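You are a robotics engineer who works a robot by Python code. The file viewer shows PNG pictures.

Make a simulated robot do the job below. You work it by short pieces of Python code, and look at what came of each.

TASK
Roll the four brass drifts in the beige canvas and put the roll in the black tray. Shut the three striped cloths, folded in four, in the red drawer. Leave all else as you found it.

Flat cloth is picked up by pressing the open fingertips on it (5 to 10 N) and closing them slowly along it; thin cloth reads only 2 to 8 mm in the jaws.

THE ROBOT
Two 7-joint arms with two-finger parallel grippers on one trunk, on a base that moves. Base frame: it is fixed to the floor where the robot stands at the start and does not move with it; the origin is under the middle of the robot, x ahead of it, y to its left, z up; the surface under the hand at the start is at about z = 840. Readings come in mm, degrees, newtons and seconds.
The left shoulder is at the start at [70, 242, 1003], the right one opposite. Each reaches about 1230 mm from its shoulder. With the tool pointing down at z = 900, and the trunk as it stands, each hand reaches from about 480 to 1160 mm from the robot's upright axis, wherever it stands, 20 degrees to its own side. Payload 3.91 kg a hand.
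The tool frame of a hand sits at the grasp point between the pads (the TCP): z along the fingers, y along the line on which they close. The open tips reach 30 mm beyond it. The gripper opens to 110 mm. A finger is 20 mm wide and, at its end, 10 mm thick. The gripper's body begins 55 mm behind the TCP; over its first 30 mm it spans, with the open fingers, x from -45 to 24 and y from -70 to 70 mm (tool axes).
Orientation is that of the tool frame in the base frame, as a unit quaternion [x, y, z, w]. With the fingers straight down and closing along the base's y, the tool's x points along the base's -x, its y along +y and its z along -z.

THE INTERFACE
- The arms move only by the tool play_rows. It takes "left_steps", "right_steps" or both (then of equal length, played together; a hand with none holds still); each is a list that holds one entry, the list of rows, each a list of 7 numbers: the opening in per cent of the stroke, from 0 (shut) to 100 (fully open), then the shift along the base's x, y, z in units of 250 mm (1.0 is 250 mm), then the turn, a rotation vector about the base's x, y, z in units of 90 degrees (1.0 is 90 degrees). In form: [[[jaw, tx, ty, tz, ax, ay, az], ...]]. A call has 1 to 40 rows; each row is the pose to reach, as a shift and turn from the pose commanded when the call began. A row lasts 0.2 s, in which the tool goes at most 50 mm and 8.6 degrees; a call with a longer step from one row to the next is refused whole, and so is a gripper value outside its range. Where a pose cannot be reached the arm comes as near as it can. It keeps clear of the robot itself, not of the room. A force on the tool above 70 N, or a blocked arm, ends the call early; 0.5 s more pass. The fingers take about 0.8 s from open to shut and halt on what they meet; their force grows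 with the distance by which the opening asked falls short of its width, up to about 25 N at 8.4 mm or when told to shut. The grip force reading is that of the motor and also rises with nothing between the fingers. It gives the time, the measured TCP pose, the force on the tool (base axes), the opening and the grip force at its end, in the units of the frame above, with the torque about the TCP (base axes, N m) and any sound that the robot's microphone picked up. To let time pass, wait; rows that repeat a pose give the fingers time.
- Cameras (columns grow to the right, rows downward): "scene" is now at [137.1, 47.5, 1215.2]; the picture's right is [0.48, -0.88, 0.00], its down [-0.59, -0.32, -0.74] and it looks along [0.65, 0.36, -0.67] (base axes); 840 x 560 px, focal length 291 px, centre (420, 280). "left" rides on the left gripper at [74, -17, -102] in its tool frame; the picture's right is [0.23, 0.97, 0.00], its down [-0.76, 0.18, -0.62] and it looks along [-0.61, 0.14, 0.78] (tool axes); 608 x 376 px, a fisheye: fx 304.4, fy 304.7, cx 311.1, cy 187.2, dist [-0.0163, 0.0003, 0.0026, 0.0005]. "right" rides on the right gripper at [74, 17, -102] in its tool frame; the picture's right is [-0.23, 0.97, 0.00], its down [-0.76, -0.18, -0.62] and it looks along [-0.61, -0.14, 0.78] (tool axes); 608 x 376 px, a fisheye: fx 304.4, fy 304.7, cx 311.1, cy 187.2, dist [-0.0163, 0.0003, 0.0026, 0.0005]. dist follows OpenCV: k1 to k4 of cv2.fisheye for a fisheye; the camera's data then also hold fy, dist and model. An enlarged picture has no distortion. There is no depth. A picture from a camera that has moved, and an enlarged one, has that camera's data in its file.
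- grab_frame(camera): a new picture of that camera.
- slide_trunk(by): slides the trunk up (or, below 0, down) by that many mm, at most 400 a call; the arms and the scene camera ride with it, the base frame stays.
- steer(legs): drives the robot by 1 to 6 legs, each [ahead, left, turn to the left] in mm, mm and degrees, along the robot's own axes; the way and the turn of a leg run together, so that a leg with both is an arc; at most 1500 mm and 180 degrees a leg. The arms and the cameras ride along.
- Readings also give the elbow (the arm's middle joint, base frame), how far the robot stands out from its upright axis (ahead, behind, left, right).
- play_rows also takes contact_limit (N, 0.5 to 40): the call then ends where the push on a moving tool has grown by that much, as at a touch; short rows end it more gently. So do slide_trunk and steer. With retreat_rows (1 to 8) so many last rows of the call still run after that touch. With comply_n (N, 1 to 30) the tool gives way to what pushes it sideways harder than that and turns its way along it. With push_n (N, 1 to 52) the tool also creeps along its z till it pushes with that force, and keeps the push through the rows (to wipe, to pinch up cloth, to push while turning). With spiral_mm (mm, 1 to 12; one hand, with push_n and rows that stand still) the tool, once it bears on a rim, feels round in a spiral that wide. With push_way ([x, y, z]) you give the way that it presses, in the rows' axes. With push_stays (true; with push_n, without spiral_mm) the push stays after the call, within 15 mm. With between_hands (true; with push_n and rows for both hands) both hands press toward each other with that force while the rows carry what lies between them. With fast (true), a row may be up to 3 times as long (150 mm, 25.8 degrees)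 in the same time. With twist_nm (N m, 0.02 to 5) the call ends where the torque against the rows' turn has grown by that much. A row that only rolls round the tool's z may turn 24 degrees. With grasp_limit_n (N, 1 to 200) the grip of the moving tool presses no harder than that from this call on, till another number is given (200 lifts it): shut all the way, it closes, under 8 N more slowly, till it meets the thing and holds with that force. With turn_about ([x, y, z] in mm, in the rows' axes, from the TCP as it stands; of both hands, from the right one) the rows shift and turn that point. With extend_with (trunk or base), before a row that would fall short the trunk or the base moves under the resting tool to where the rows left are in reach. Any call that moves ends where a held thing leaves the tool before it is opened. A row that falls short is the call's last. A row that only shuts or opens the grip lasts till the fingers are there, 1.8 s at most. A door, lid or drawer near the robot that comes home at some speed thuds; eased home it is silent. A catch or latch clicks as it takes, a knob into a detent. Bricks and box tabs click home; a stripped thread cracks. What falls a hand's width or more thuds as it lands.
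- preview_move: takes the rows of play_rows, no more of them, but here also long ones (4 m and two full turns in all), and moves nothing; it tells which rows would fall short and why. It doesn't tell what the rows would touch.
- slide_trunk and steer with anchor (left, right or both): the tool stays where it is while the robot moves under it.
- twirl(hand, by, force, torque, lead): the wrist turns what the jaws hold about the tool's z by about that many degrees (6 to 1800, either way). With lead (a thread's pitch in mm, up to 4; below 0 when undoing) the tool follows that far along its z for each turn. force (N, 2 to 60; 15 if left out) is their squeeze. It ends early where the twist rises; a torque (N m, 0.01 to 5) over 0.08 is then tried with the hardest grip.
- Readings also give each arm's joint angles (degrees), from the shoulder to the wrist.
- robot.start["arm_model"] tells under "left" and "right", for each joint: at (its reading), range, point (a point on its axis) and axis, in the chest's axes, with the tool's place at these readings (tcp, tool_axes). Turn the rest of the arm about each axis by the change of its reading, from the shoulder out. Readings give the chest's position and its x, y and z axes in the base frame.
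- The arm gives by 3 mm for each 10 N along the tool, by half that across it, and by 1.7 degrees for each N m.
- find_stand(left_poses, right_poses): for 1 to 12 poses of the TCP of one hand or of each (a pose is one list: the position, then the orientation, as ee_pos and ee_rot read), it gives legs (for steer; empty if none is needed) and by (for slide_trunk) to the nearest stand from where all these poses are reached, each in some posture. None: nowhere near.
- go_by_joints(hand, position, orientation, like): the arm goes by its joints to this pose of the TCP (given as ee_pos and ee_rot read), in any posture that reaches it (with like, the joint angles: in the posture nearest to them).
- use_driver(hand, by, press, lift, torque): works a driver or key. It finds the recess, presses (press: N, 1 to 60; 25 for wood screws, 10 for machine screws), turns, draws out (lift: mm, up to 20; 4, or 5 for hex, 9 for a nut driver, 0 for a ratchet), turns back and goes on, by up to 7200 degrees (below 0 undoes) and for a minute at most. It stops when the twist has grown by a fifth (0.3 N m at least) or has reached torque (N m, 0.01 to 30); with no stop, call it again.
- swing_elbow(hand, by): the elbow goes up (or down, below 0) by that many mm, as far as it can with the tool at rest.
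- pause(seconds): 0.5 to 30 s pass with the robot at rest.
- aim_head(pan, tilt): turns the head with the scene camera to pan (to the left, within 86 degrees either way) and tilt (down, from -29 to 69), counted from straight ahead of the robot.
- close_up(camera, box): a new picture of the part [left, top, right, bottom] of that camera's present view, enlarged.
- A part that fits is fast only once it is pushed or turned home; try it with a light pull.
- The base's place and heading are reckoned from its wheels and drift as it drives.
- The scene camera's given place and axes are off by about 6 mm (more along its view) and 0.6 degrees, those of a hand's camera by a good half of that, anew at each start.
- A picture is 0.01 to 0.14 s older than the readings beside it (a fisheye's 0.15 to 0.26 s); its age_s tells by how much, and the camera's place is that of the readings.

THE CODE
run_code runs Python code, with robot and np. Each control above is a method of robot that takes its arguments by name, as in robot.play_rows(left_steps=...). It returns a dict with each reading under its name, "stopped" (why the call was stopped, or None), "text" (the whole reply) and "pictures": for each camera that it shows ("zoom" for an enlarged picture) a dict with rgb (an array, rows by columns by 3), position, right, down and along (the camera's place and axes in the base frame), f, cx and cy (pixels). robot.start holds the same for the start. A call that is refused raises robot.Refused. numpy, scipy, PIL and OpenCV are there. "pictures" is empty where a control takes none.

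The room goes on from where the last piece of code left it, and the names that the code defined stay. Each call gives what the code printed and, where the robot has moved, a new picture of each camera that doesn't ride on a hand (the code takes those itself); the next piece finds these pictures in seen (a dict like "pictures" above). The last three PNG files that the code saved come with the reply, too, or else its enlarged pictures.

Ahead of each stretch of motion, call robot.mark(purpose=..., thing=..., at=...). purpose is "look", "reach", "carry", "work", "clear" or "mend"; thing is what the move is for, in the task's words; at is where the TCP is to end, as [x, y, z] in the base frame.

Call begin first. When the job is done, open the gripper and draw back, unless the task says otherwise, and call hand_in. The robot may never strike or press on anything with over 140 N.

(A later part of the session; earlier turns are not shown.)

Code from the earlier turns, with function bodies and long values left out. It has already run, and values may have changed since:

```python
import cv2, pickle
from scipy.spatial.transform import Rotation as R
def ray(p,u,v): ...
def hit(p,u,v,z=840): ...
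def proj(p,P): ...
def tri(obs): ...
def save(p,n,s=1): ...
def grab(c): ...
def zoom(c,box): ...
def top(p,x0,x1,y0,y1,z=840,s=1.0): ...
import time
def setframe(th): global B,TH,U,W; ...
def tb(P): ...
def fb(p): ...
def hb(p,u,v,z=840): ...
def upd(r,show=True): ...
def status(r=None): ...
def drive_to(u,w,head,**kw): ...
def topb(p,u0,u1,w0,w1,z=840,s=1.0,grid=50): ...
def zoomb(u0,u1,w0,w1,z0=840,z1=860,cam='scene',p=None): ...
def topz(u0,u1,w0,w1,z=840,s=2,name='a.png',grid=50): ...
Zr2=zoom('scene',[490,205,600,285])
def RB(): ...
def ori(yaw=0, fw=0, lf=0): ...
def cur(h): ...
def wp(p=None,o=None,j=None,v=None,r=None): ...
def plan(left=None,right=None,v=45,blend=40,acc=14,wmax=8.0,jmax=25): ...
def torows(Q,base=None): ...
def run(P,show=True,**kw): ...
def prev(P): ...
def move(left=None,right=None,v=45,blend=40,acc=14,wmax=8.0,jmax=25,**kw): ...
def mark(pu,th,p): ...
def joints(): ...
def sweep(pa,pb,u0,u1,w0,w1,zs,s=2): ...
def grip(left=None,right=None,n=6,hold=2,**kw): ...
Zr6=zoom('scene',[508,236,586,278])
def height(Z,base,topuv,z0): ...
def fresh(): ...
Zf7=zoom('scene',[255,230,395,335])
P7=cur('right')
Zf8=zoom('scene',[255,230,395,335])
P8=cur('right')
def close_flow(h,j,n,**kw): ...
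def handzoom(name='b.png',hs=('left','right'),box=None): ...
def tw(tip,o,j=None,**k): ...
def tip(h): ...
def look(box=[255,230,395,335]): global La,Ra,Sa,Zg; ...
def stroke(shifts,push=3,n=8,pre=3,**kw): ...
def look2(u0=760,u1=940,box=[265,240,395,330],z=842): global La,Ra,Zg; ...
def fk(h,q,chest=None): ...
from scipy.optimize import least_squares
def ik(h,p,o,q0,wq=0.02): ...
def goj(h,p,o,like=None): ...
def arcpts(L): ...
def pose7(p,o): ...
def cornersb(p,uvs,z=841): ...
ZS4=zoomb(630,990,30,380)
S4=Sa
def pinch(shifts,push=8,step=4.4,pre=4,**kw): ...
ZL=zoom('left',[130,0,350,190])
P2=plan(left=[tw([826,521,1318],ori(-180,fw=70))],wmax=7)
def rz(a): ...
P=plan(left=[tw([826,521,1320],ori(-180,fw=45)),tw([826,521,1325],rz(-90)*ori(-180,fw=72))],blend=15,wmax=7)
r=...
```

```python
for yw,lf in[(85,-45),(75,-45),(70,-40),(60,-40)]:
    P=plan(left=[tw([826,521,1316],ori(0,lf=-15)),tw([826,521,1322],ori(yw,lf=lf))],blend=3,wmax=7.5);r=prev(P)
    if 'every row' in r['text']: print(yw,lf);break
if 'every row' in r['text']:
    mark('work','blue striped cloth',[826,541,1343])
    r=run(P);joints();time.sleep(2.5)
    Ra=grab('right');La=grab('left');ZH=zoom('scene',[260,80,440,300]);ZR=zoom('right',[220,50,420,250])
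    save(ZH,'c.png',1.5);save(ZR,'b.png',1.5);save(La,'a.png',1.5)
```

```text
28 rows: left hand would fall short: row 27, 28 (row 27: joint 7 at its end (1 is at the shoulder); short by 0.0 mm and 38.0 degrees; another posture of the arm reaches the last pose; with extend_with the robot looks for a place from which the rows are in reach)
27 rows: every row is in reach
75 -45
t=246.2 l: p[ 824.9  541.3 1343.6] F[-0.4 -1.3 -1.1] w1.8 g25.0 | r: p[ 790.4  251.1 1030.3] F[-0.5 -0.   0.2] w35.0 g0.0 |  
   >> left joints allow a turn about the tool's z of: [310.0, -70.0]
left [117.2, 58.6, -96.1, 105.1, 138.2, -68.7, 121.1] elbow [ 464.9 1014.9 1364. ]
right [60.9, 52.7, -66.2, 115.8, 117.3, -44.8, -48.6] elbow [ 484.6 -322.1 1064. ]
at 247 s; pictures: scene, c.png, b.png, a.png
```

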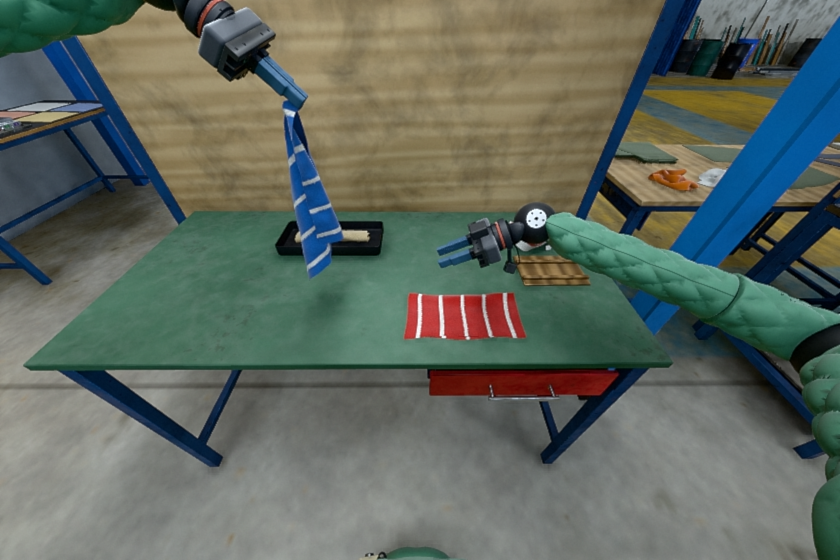

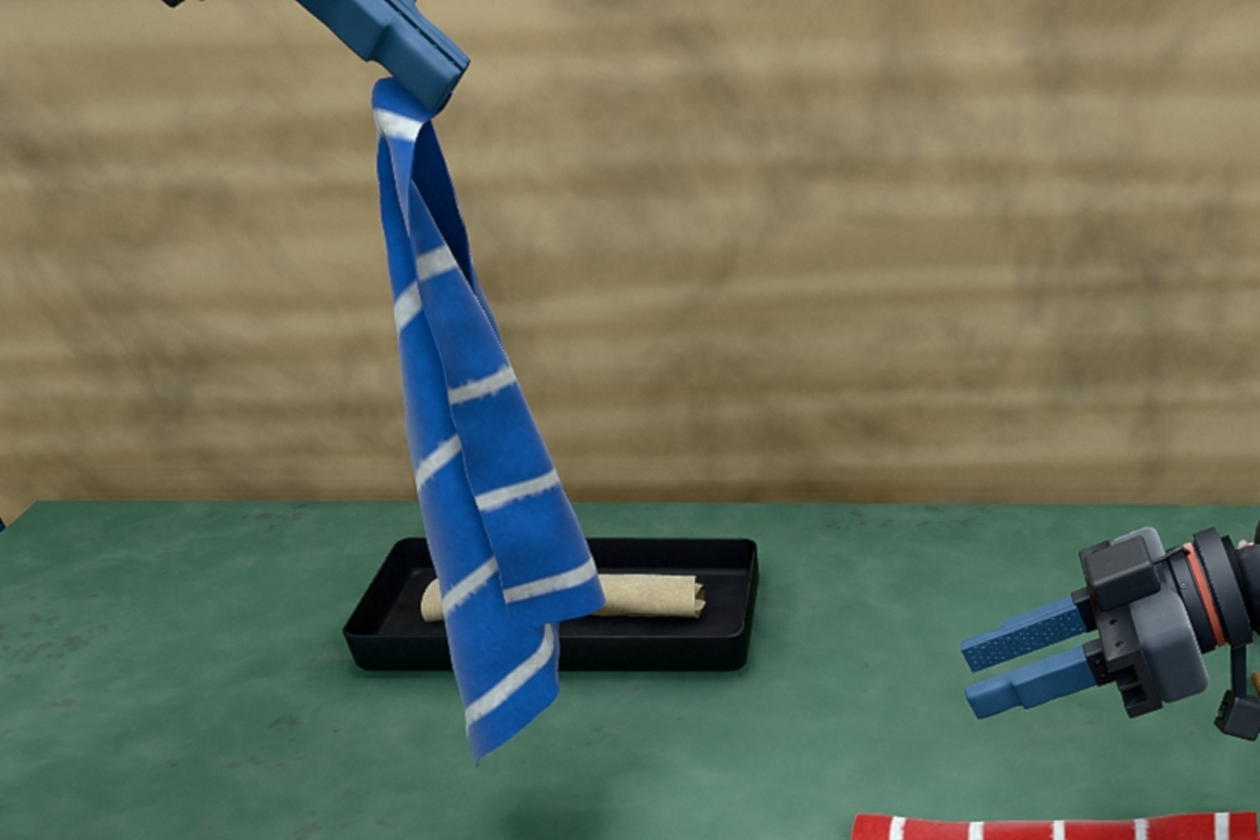

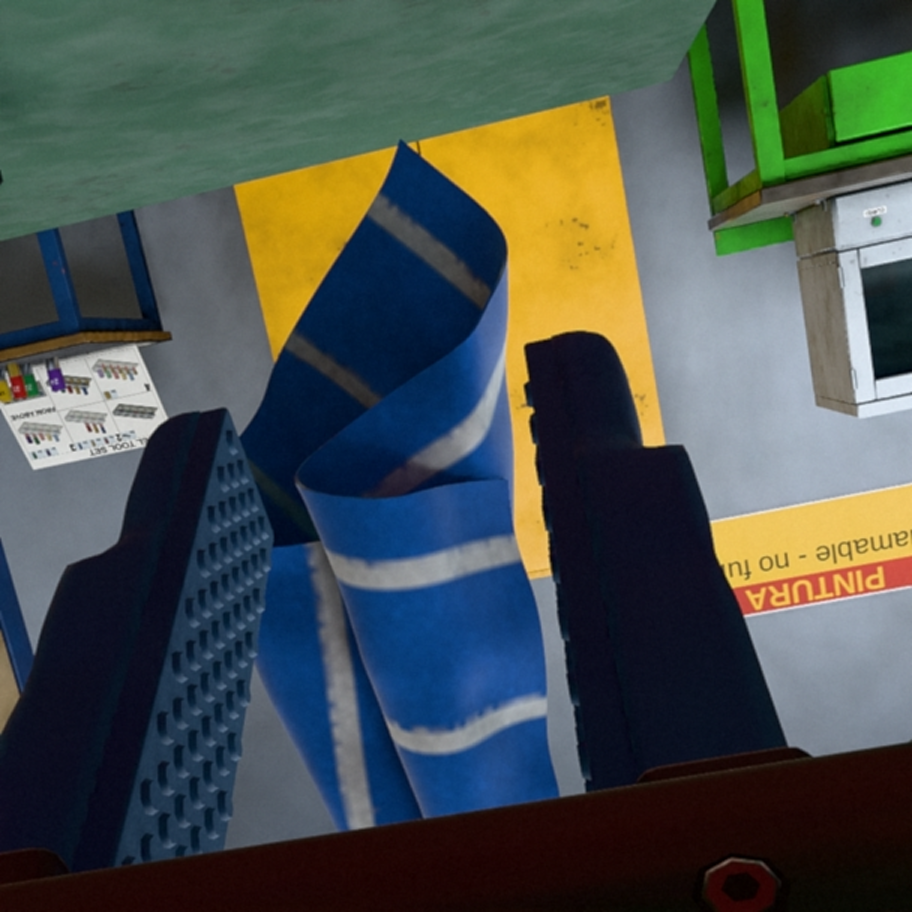

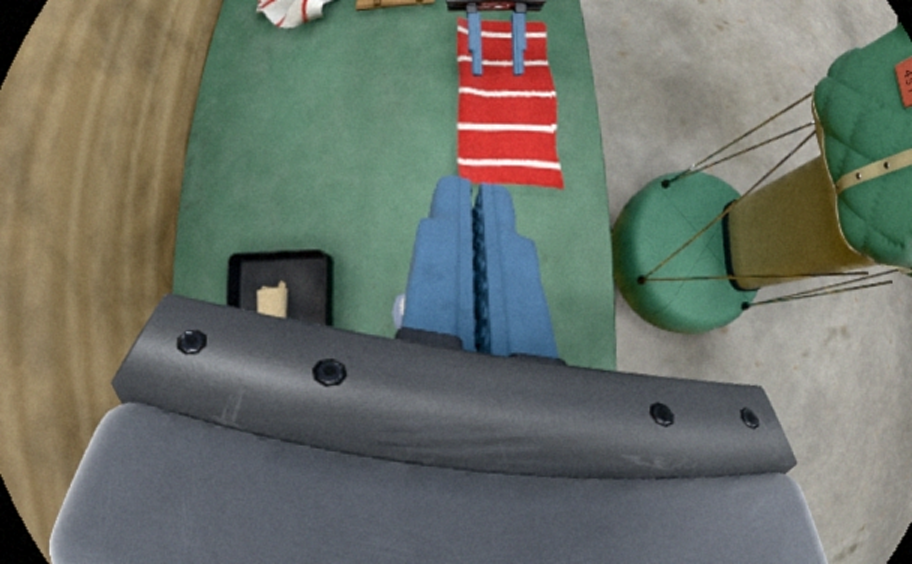

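```python
def redcorners(Z):
    im=Z['rgb'].astype(int);m=((im[...,0]-im[...,1]>45)|(im.min(2)>170)).astype(np.uint8)
    return m
# observations: picture, pixel, true bench point
OBS=[]
def fingerpt(Pose,wd,side,x=0): return Pose[0]+Pose[1].apply([x,side*(wd/2+7.5),29.5])
OBS+=[(Zf7,(384,254),fingerpt(P7,25.5,1)),(Zf8,(409,329),fingerpt(P8,25.5,1))]
OBS+=[(ZH,(972/1.5,703/1.5),fingerpt(cur('right'),35,1))]
gray=cv2.cvtColor(ZS4['rgb'],cv2.COLOR_RGB2LAB)[...,1]
for T in([648.5,354,841],[666.3,51.5,841],[965,61.5,841]):
    uv=proj(ZS4,fb(T));print(uv)
save(ZS4,'a.png')
for Z,uv,T in OBS: print(uv,proj(Z,fb(T)),Z['f'])
```

```text
[ 97.7 518.2]
[718.1 477.4]
[554.   49.8]
(384, 254) [396.2 249.4] 1550.3
(409, 329) [423.6 323. ] 1550.3
(648.0, 468.6666666666667) [652.3 467.3] 739.9
at 247 s; pictures: a.png
```

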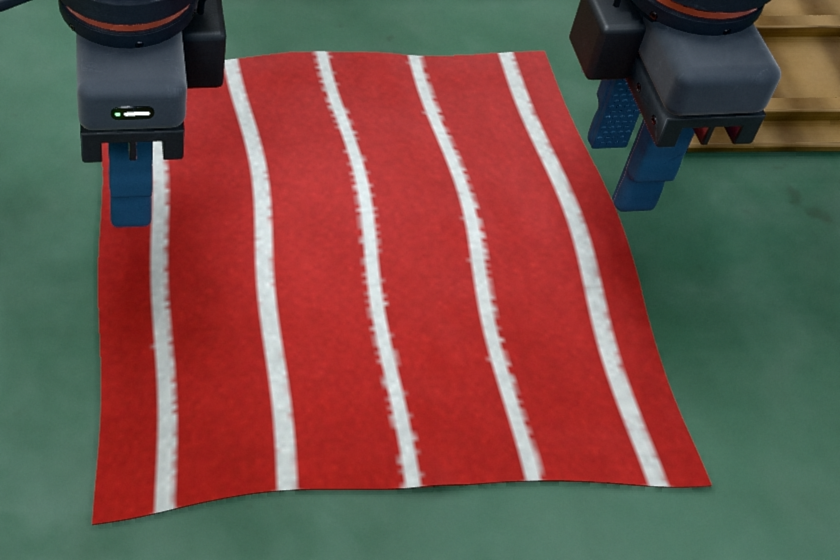

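```python
OBS+=[(ZS4,(92.5,524),np.array([648.5,354,841])),(ZS4,(711,486),np.array([666.3,51.5,841])),(ZS4,(546,52),np.array([965,61.5,841]))]
OBS+=[(ZS4,(131,226),fingerpt((np.array([801.3,334.3,934.7]),ori(-87.3)),32.5,-1)),(ZS4,(635,211),fingerpt((np.array([813.7,68.8,931.8]),ori(92.7)),33,1))]
OBS+=[(Zr2,(90,349),np.array([966.5,60,841])),(Zr6,(100,299),np.array([945.7-9,-16.5+17,848.5]))]
def camframe(p):
    # head frame of a (zoomed) scene picture: use level right axis of the head
    return np.array([p['right'],p['down'],p['along']])
HEADR=camframe(S4)
def corr(p,x=None):
    x=SC if x is None else x
    Rm=R.from_rotvec(fb(np.radians(x[3:]))).as_matrix();q=dict(p)
    q['position']=np.array(p['position'])+fb(x[:3])
    for k in('right','down','along'):q[k]=Rm@np.array(p[k])
    return q
def res(x):
    o=[]
    for Z,uv,T in OBS:
        q=corr(Z,x);d=ray(q,*uv);v=fb(T)-q['position'];o+=list((v-d*(v@d))/1.2)
    return np.r_[o,x[:3]/5,x[3:]/0.5]
s=least_squares(res,np.zeros(6));SC=s.x;print(SC.round(2).tolist(),np.round(s.fun[:-6].reshape(-1,3)*1.2,1))
Ra=grab('right');ZH=corr(zoom('scene',[270,170,370,290]));ZR=zoom('right',[240,100,380,240])
save(ZH,'c.png',1.5);save(ZR,'b.png',1.5)
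```

```text
[2.91, 2.34, 0.17, -0.44, -0.07, -0.35] [[-0.5  0.5 -0. ]
 [ 0.5 -0.3  0.1]
 [-1.1 -0.4 -1.4]
 [-1.4  1.1 -0.4]
 [ 0.7  0.8  0.3]
 [-1.5  0.2 -1.7]
 [ 0.8 -0.5  0.4]
 [ 2.1  0.1  1.9]
 [-0.1 -0.2 -0.1]
 [ 0.5 -1.1  0.8]]
at 247 s; pictures: c.png, b.png
```

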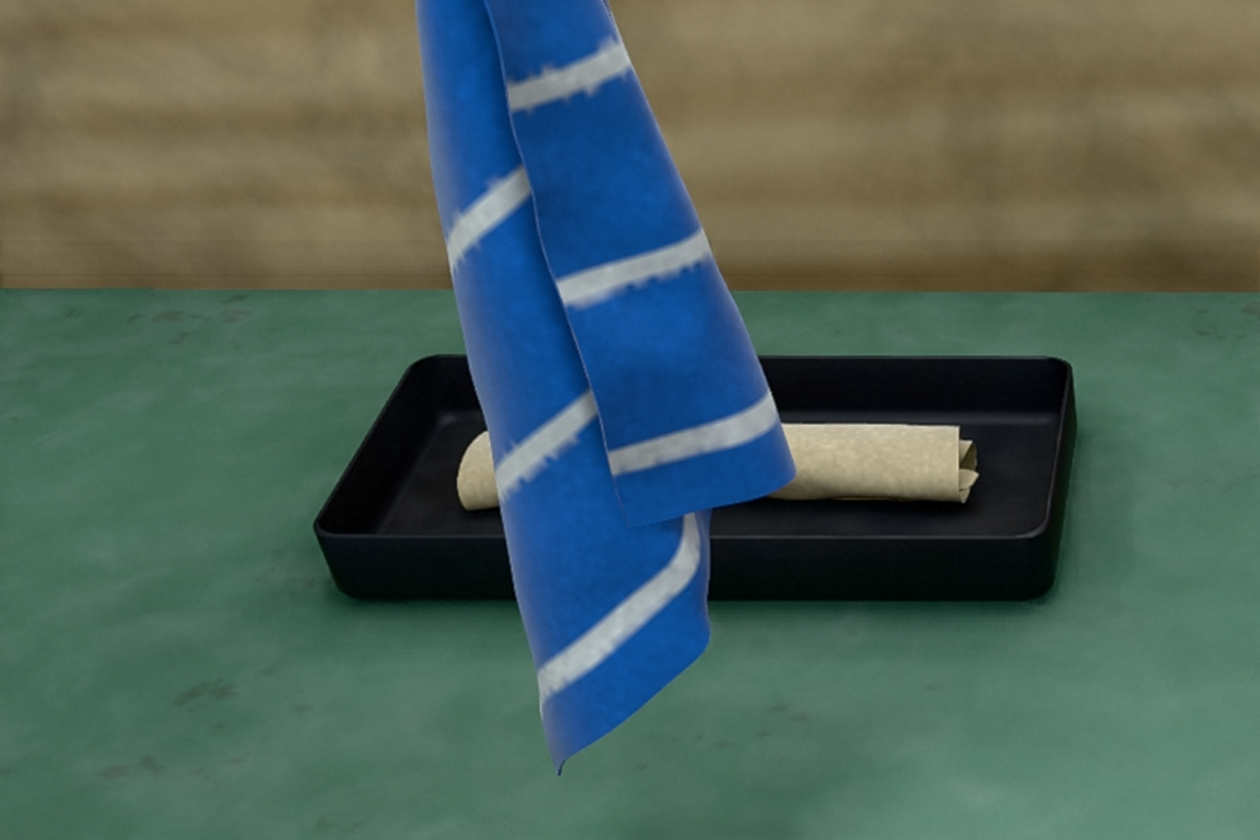

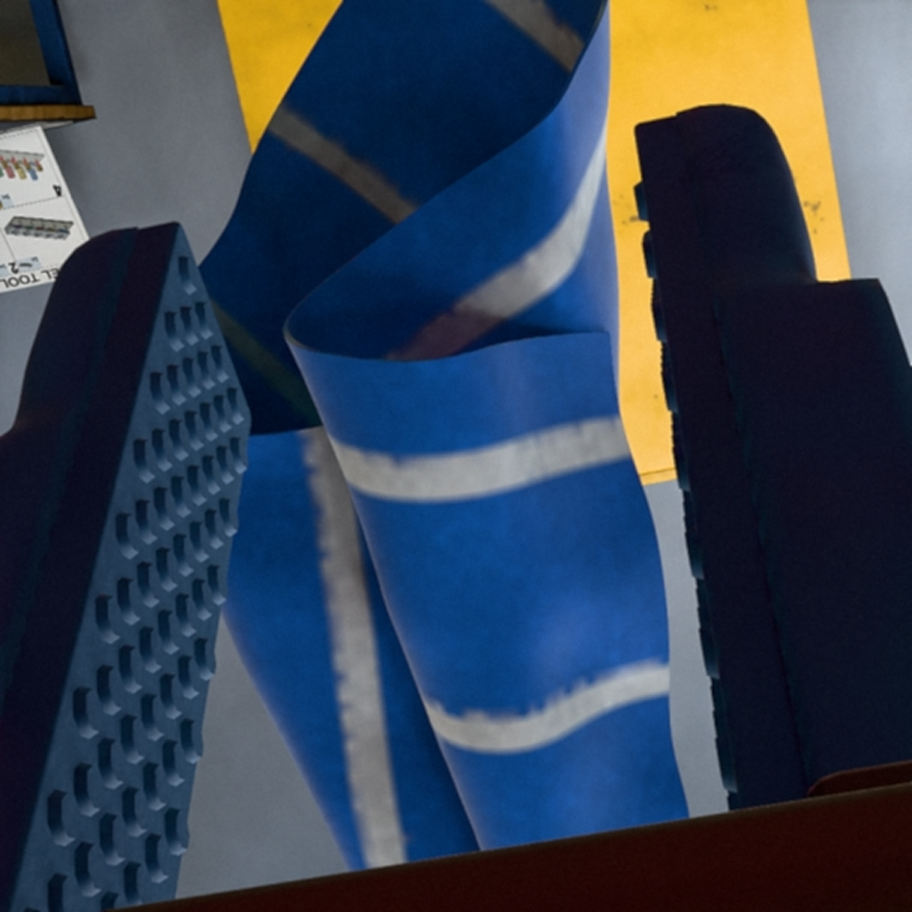

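```python
def T2(a,b,A=None,Bp=None,s=1.5):
    P,e=tri([(A or ZH,a[0]/s,a[1]/s),(Bp or ZR,b[0]/s,b[1]/s)]);return tb(P),round(e[0],1)
print('D',T2((629,527),(609,333)));print('s1',T2((611,462),(620,437)));print('s2',T2((560,293),(668,680)))
def dense(pl,n=30):
    pl=np.array(pl,float);return np.concatenate([np.linspace(a,b,n) for a,b in zip(pl[:-1],pl[1:])])
def match(a,pl):
    c=[T2(a,b) for b in dense(pl)];i=int(np.argmin([x[1] for x in c]));return c[i]
for a in[(660,521),(700,512),(750,500),(785,487)]: print('flap',a,match(a,[(609,333),(530,338),(450,355),(380,360),(310,350),(286,330)]))
for a in[(705,650),(660,690),(610,735)]: print('back',a,match(a,[(400,220),(470,172),(555,108),(590,40),(605,0)]))
for a in[(590,402),(545,437),(505,478)]: print('stripe2',a,a)
for a in[(692,530),(680,575),(620,630)]: print('stripe1',a,match(a,[(400,355),(480,305),(560,255),(590,190),(603,150)]))
print(tip('left'))
```

```text
D (array([ 791. ,  543.8, 1055.3]), 0.1)
s1 (array([ 792.9,  544.6, 1078.5]), 0.0)
s2 (array([ 792.9,  546. , 1136.8]), 0.2)
flap (660, 521) (array([ 796.9,  535.8, 1053.4]), 0.0)
flap (700, 512) (array([ 804.9,  525.2, 1051.1]), 0.0)
flap (750, 500) (array([ 814. ,  511.1, 1049.4]), 0.0)
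flap (785, 487) (array([ 823.3,  501.6, 1048.1]), 0.0)
back (705, 650) (array([ 791.7,  530. , 1004.8]), 0.1)
back (660, 690) (array([783.8, 545.5, 994.1]), 0.1)
back (610, 735) (array([777.2, 563.1, 983.2]), 2.5)
stripe2 (590, 402) (590, 402)
stripe2 (545, 437) (545, 437)
stripe2 (505, 478) (505, 478)
stripe1 (692, 530) (array([ 810.3,  531.1, 1040.3]), 0.0)
stripe1 (680, 575) (array([ 795.4,  533.3, 1032.8]), 0.1)
stripe1 (620, 630) (array([ 785.8,  553.9, 1017.9]), 0.0)
[ 824.8  520.1 1322.4]
at 247 s; pictures: none, as the robot has not moved
```

```python
oG=rz(30)*ori(90,lf=80);dG=oG.apply([0,0,1]);G=np.array([815,517,1062.])
P=plan(right=[tw(G-dG*110+[0,0,-5],oG,36),tw(G-dG*40,oG,36)],v=30,blend=40);prev(P)
mark('reach','blue striped cloth',G-dG*30)
r=run(P);joints();fresh()
ZH=corr(zoom('scene',[280,170,400,290]));ZR=zoom('right',[220,60,420,260]);save(ZH,'c.png',1.5);save(ZR,'b.png',1.5)
print(proj(ZH,fb(G))*1.5,proj(ZR,fb(G))*1.5)
```

```text
11 rows: every row is in reach
t=249.7 l: p[ 824.9  541.9 1343.5] F[-0.2 -1.3 -1.3] w1.8 g24.7 | r: p[ 848.9  458.1 1073.7] F[-0.6  0.3  0.5] w35.0 g0.1 |  
   >> right joints allow a turn about the tool's z of: [260.0, -110.0]
left [117.4, 58.5, -96.1, 105.3, 138.2, -68.6, 121.4] elbow [ 465.9 1014.5 1364. ]
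right [62.7, 22.6, -61.9, 89.4, 135.7, -68.0, -69.7] elbow [ 633.1  -92.2 1003. ]
[590.7 467.7] [406.1 262.9]
at 250 s; pictures: scene, c.png, b.png
```

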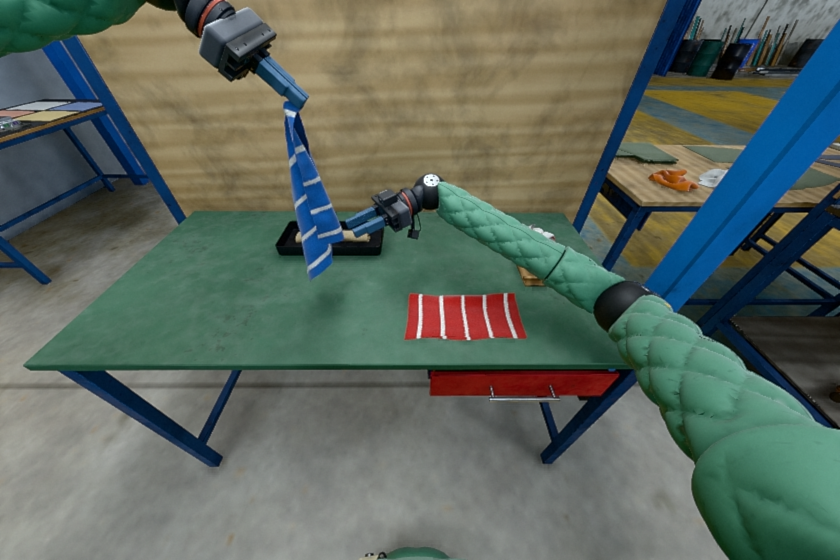

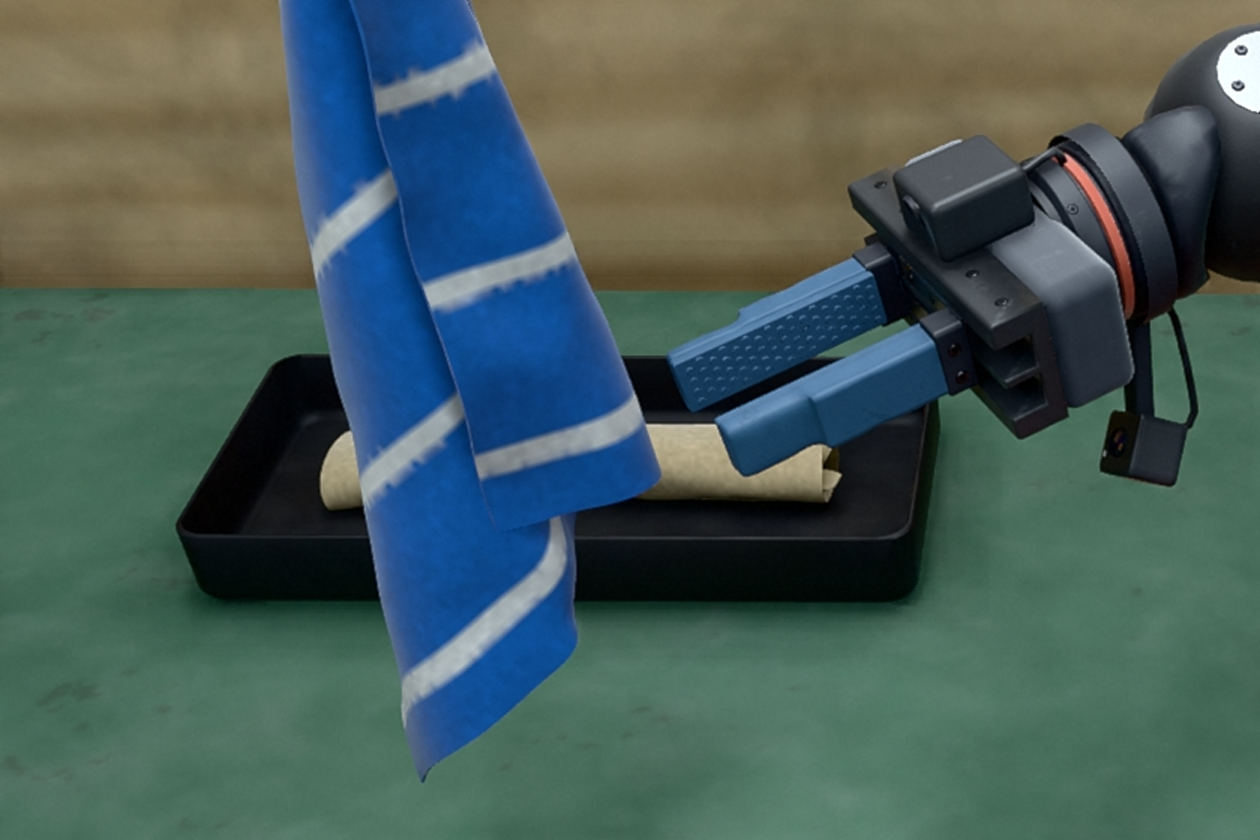

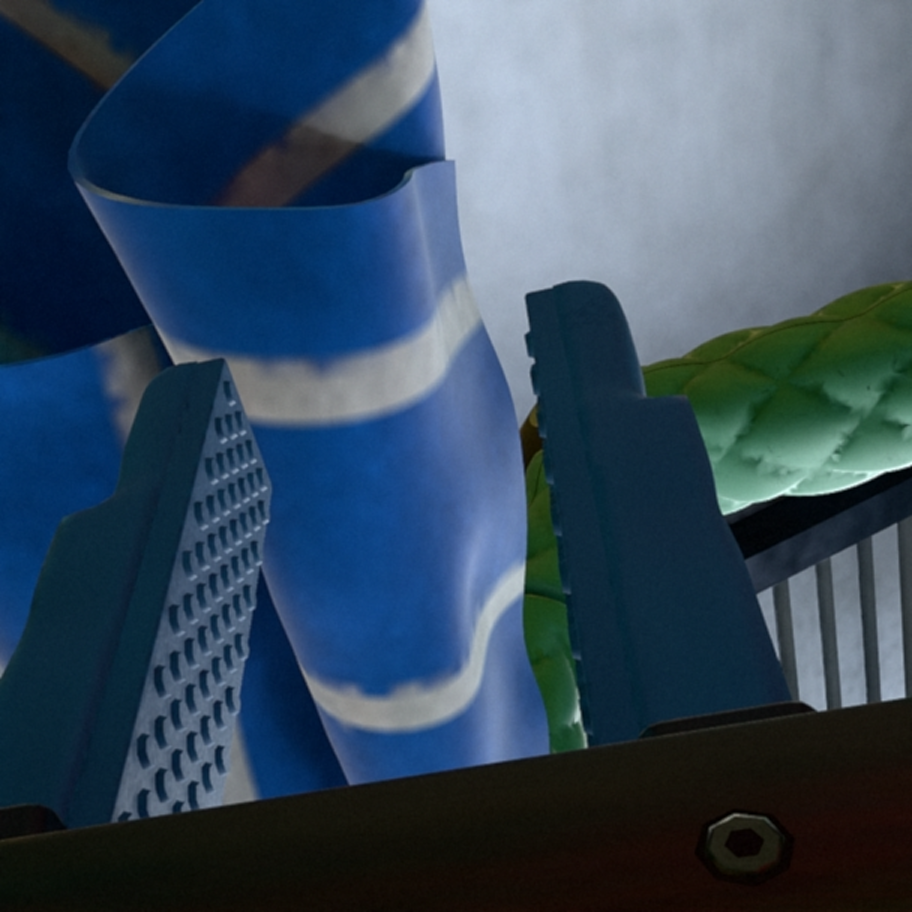

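```python
rim=[(455,160),(410,172),(390,197),(300,207),(200,205),(110,195),(70,165),(90,110),(150,45),(200,0)]
print('D',T2((497,530),(455,160)))
ZR0=zoom('right',[220,60,420,260])
prev_rim=[(609,333),(530,338),(450,355),(380,360),(310,350),(286,330),(300,300),(345,262),(400,220),(470,172),(555,108)]
for b in rim: print(b,[hb(ZR,b[0]/1.5,b[1]/1.5,z) for z in(1048,1040)])
for a in[(530,525),(570,514),(610,504),(645,494),(660,478)]: print(a,match(a,rim[:7]))
```

```text
D (array([ 790.4,  542.9, 1055.2]), 0.0)
(455, 160) [array([ 810.7,  504. , 1048. ]), array([ 833.5,  460.2, 1040. ])]
(410, 172) [array([ 816.6,  505.8, 1048. ]), array([ 837.7,  461.6, 1040. ])]
(390, 197) [array([ 825.5,  494.4, 1048. ]), array([ 844. ,  453.4, 1040. ])]
(300, 207) [array([ 832.6,  506.6, 1048. ]), array([ 849.1,  462.1, 1040. ])]
(200, 205) [array([ 837.9,  532.4, 1048. ]), array([ 852.9,  480.5, 1040. ])]
(110, 195) [array([ 841.3,  571.1, 1048. ]), array([ 855.4,  508.2, 1040. ])]
(70, 165) [array([ 833.1,  635.5, 1048. ]), array([ 849.5,  554.2, 1040. ])]
(90, 110) [array([ 792.6,  777.8, 1048. ]), array([ 820.6,  655.8, 1040. ])]
(150, 45) [array([ 651.3, 1180.4, 1048. ]), array([ 719.6,  943.4, 1040. ])]
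(200, 0) [array([ 166. , 2506.3, 1048. ]), array([ 373. , 1890.5, 1040. ])]
(530, 525) (array([ 795.4,  533.9, 1053.5]), 0.0)
(570, 514) (array([ 804.3,  523.5, 1051.4]), 0.0)
(610, 504) (array([ 812.9,  512.7, 1049.3]), 0.0)
(645, 494) (array([ 819.7,  502.7, 1048.4]), 0.0)
(660, 478) (array([ 829.9,  499.6, 1047.8]), 0.0)
at 250 s; pictures: 394_zoom.png
```

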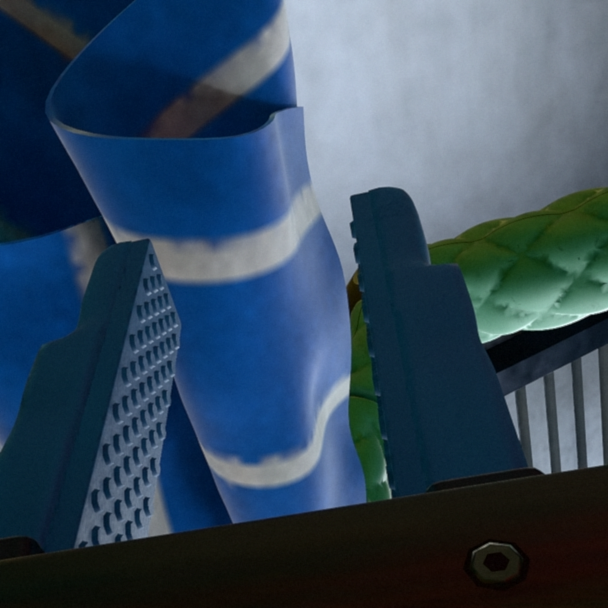

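```python
oG=rz(-5)*ori(90,lf=80);dG=oG.apply([0,0,1]);G=np.array([830,522,1060.])
r=move(right=[tw(G-dG*32,oG,62),tw(G,oG,62,v=10)],v=20,blend=8)
fresh();save(zoom('right',[200,40,440,280]),'a.png',1.3)
r=close_flow('right',0,2)
fresh();ZH=corr(zoom('scene',[280,170,400,290]));ZR=zoom('right',[200,40,440,280]);save(ZH,'c.png');save(ZR,'b.png',1.3)
```

```text
t=252.9 l: p[ 825.2  542.1 1343. ] F[-0.2 -1.2 -1.4] w1.8 g25.1 | r: p[ 827.7  491.6 1065.6] F[-0.4 -0.1  0.3] w62.9 g0.1 |  
   >> right joints allow a turn about the tool's z of: [250.0, -140.0]
t=258.7 l: p[ 825.1  542.  1343. ] F[-0.1 -1.1 -1.4] w1.8 g25.0 | r: p[ 827.9  490.7 1065.2] F[-0.6 -0.1  0.2] w3.2 g3.3 |  
   >> right joints allow a turn about the tool's z of: [250.0, -140.0]
at 259 s; pictures: scene, a.png, c.png, b.png
```

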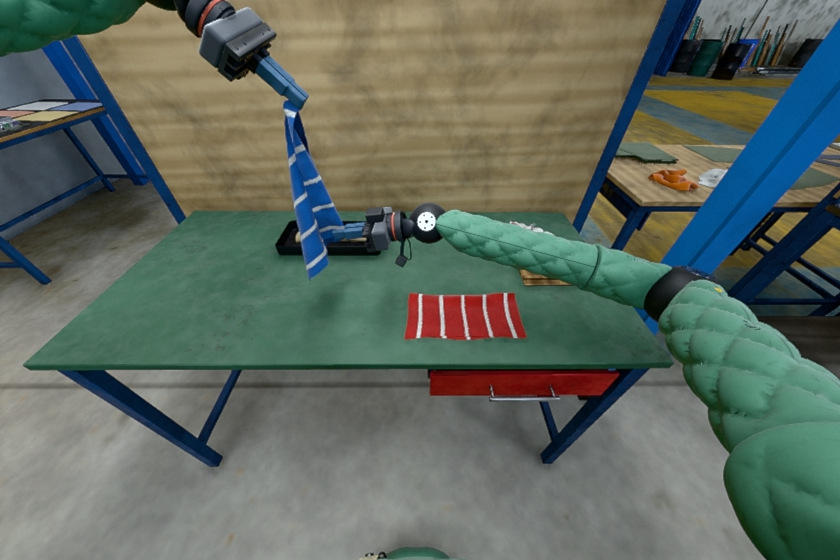

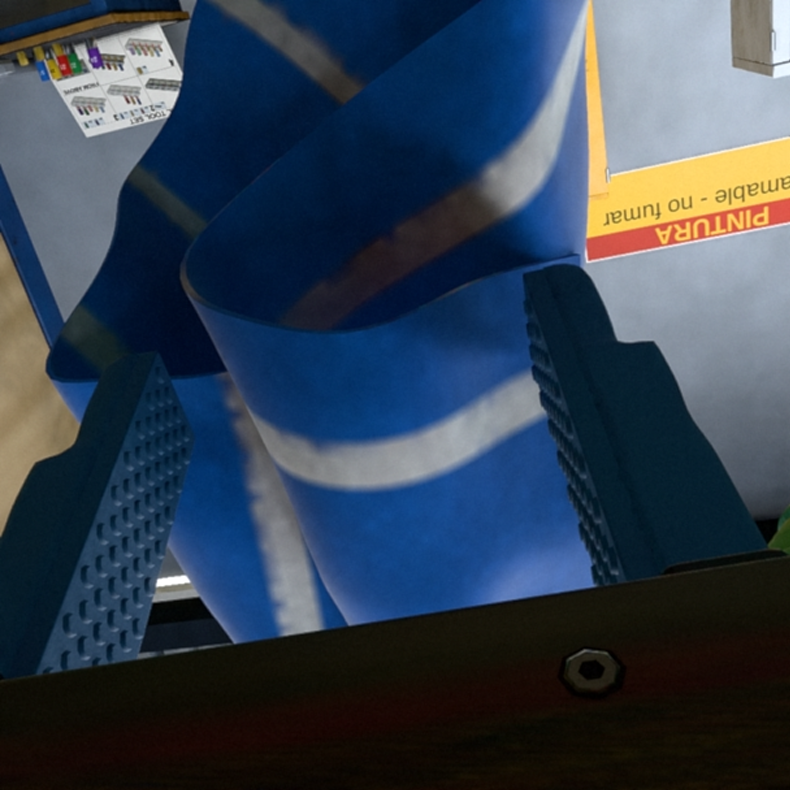

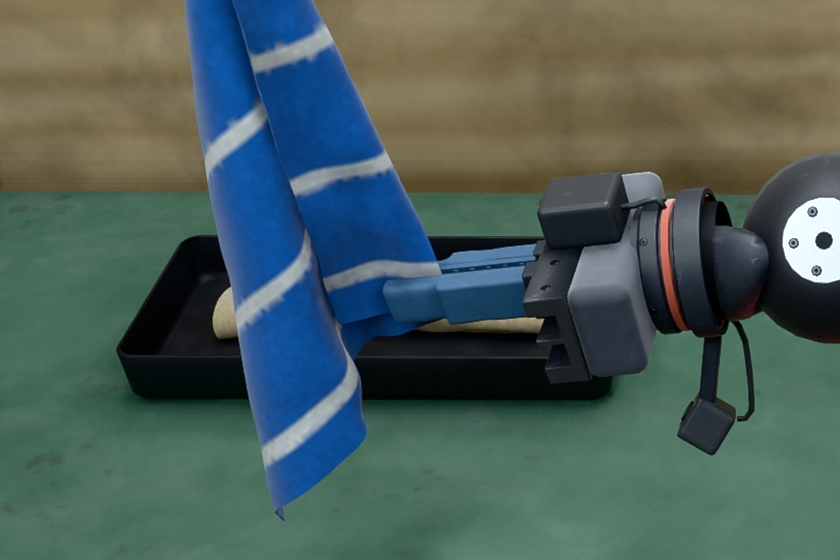

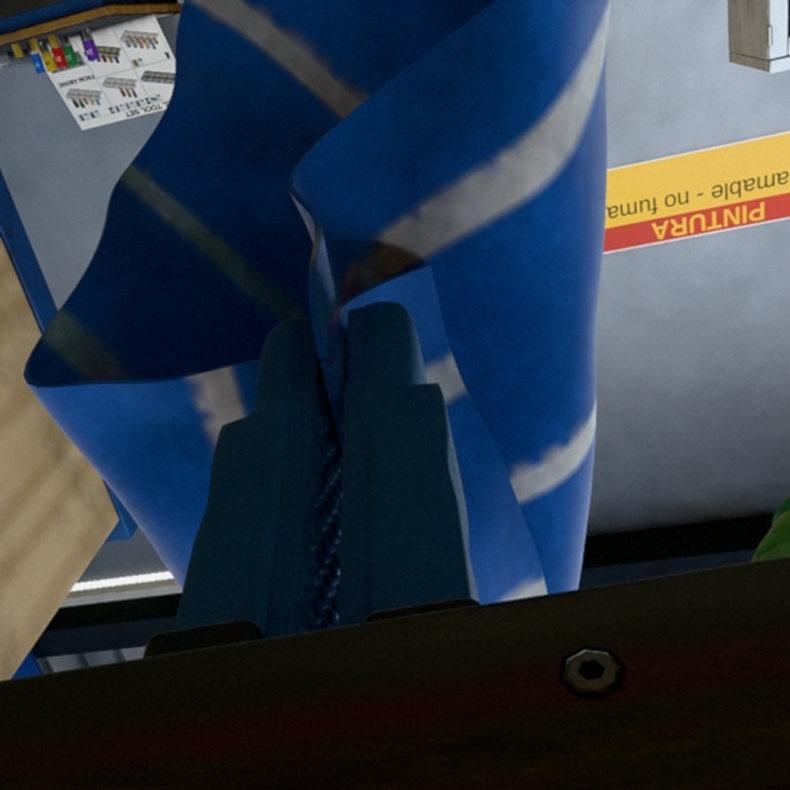

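```python
Lw=[tw([800,610,1290],ori(70,lf=-35)),tw([740,690,1215],ori(65,lf=-20))]
Rw=[tw([795,470,1085],ori(88,lf=55)),tw([740,440,1170],ori(90,lf=10))]
P=plan(left=Lw,right=Rw,v=25,blend=60,wmax=6);prev(P)
dd=[np.linalg.norm((cur('left')[0]+a[1:4]+(R.from_rotvec(np.radians(a[4:]))*cur('left')[1]).apply([0,0,30]))-(cur('right')[0]+b[1:4]+(R.from_rotvec(np.radians(b[4:]))*cur('right')[1]).apply([0,0,30]))) for a,b in zip(P['left'],P['right'])];print(np.round(dd))
mark('work','blue striped cloth',[740,565,1220])
r=run(P);joints();time.sleep(1.5)
ZH=corr(zoom('scene',[160,110,440,370]));save(ZH,'c.png',1.5);save(np.hstack([grab('left')['rgb'],grab('right')['rgb']]),'b.png')
```

```text
15 rows: every row is in reach
[260. 254. 248. 243. 239. 236. 234. 232. 231. 232. 235. 241. 248. 252. 254.]
t=262.2 l: p[ 739.8  699.1 1242.8] F[-0.9 -6.9 -1.3] w1.8 g25.3 | r: p[ 739.6  436.3 1200.2] F[0.  5.9 0.5] w3.2 g3.2 |  
   >> left joints allow a turn about the tool's z of: [280.0, -60.0] / right joints allow a turn about the tool's z of: [210.0, -170.0]
left [119.9, 72.7, -100.8, 116.2, 119.7, -87.2, 110.8] elbow [ 358.7 1079.5 1314. ]
right [112.5, 23.2, -95.7, 110.3, 110.5, -76.0, -5.1] elbow [ 644.1  -94.1 1415. ]
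at 264 s; pictures: scene, c.png, b.png
```

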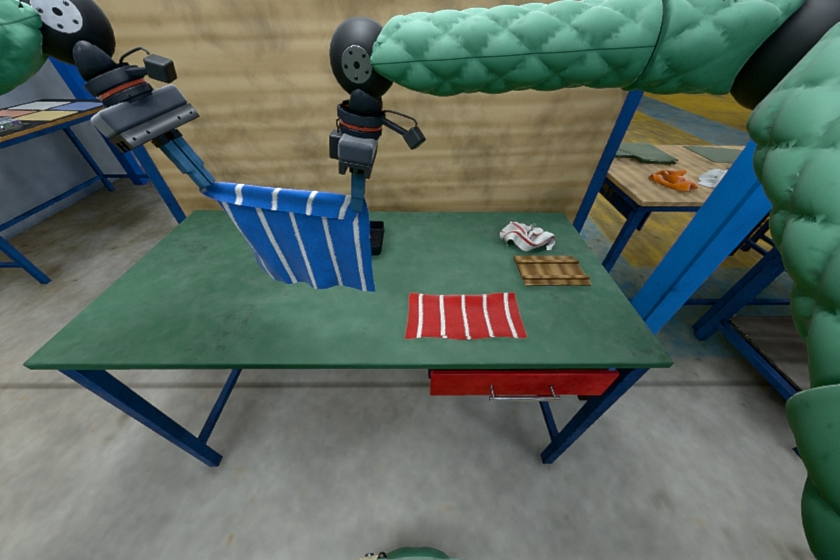

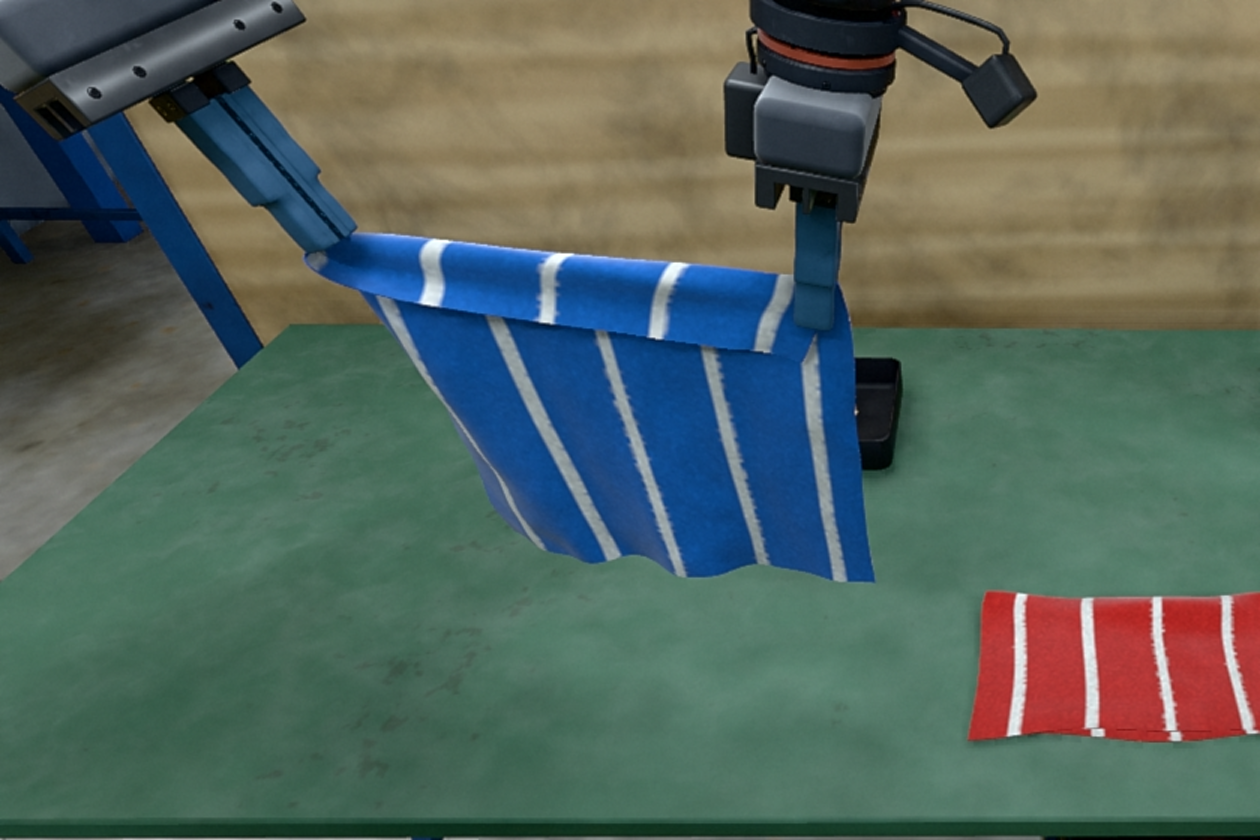

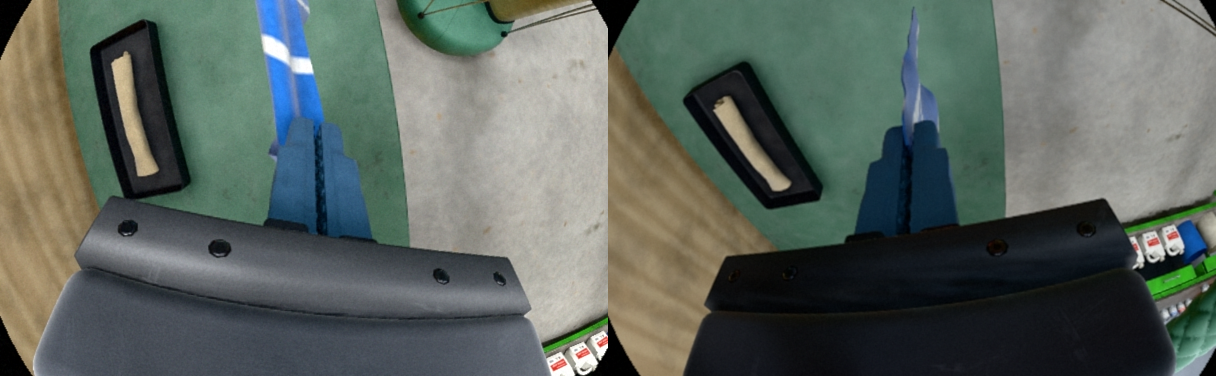

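```python
P=plan(left=[tw([738,684,1213],ori(30,lf=-10)),tw([738,690,1213],ori(-30,lf=0)),tw([738,700,1213],ori(-85,lf=0))],right=[tw([739.6,441.5,1170.5],ori(90,lf=5))],blend=5,wmax=7.5);prev(P)
r=run(P);joints();time.sleep(1.5)
ZH=corr(zoom('scene',[160,110,440,370]));save(ZH,'c.png',1.5);save(np.hstack([grab('left')['rgb'],grab('right')['rgb']]),'b.png')
```

```text
24 rows: every row is in reach
t=269.5 l: p[ 738.4  701.4 1243.7] F[-0.2 -0.5  0. ] w1.8 g25.2 | r: p[ 739.6  438.2 1200.1] F[-0.2 -0.   0. ] w3.2 g3.5 |  
   >> left joints allow a turn about the tool's z of: [140.0, -210.0] / right joints allow a turn about the tool's z of: [210.0, -170.0]
left [115.4, 68.0, -94.3, 117.9, 107.5, -101.8, -32.3] elbow [ 400.9 1060.8 1323. ]
right [113.5, 21.1, -96.7, 108.8, 111.4, -80.0, -5.6] elbow [ 647.8  -75.3 1426. ]
at 270 s; pictures: scene, c.png, b.png
```

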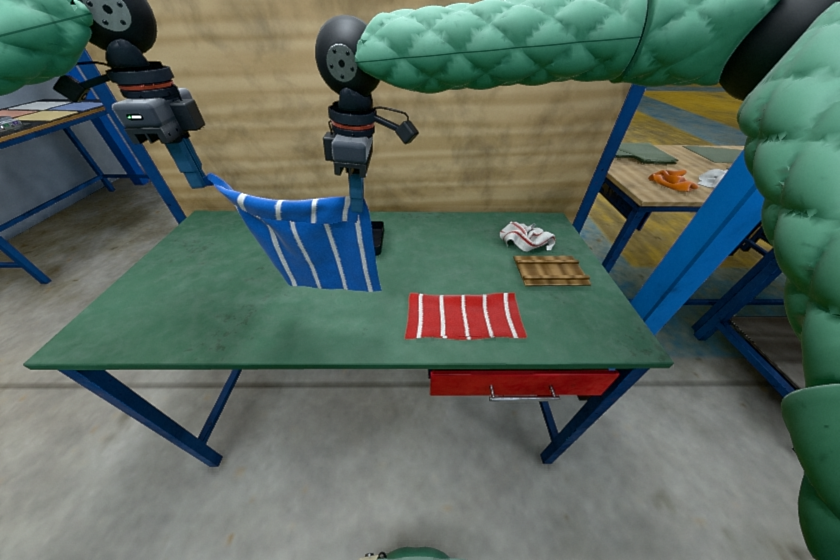

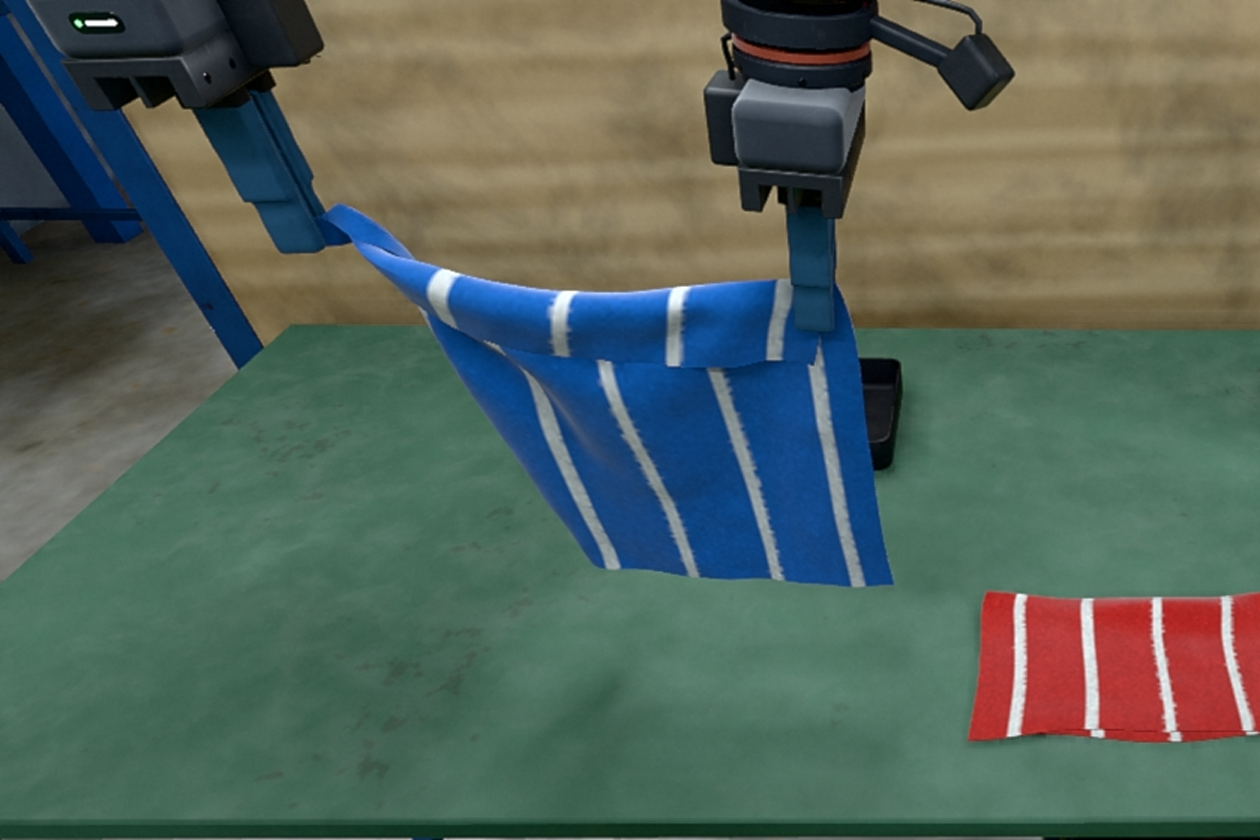

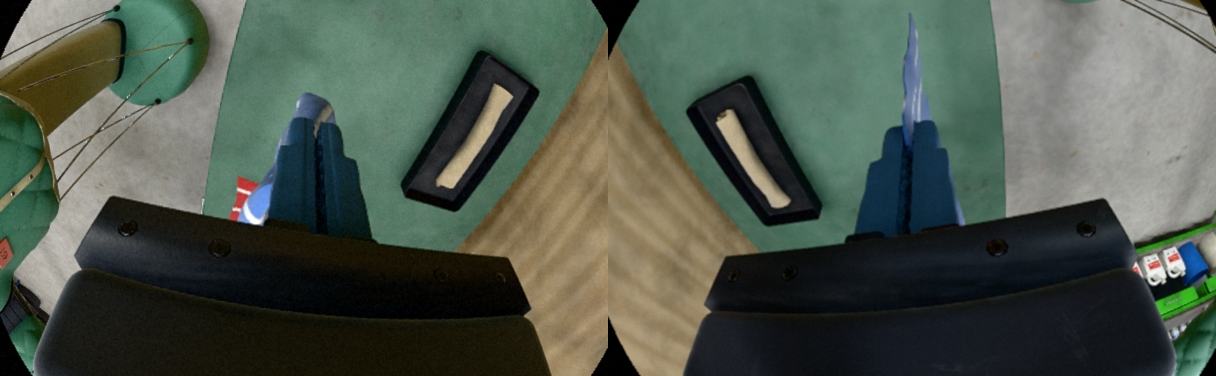

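```python
save(zoom('scene',[180,155,280,225]),'c.png',1.4);save(zoom('left',[230,70,380,220]),'b.png',1.3)
print(tip('left'),tip('right'))
```

```text
[ 738.4  701.1 1213.7] [ 739.5  440.8 1170.2]
at 270 s; pictures: c.png, b.png
```

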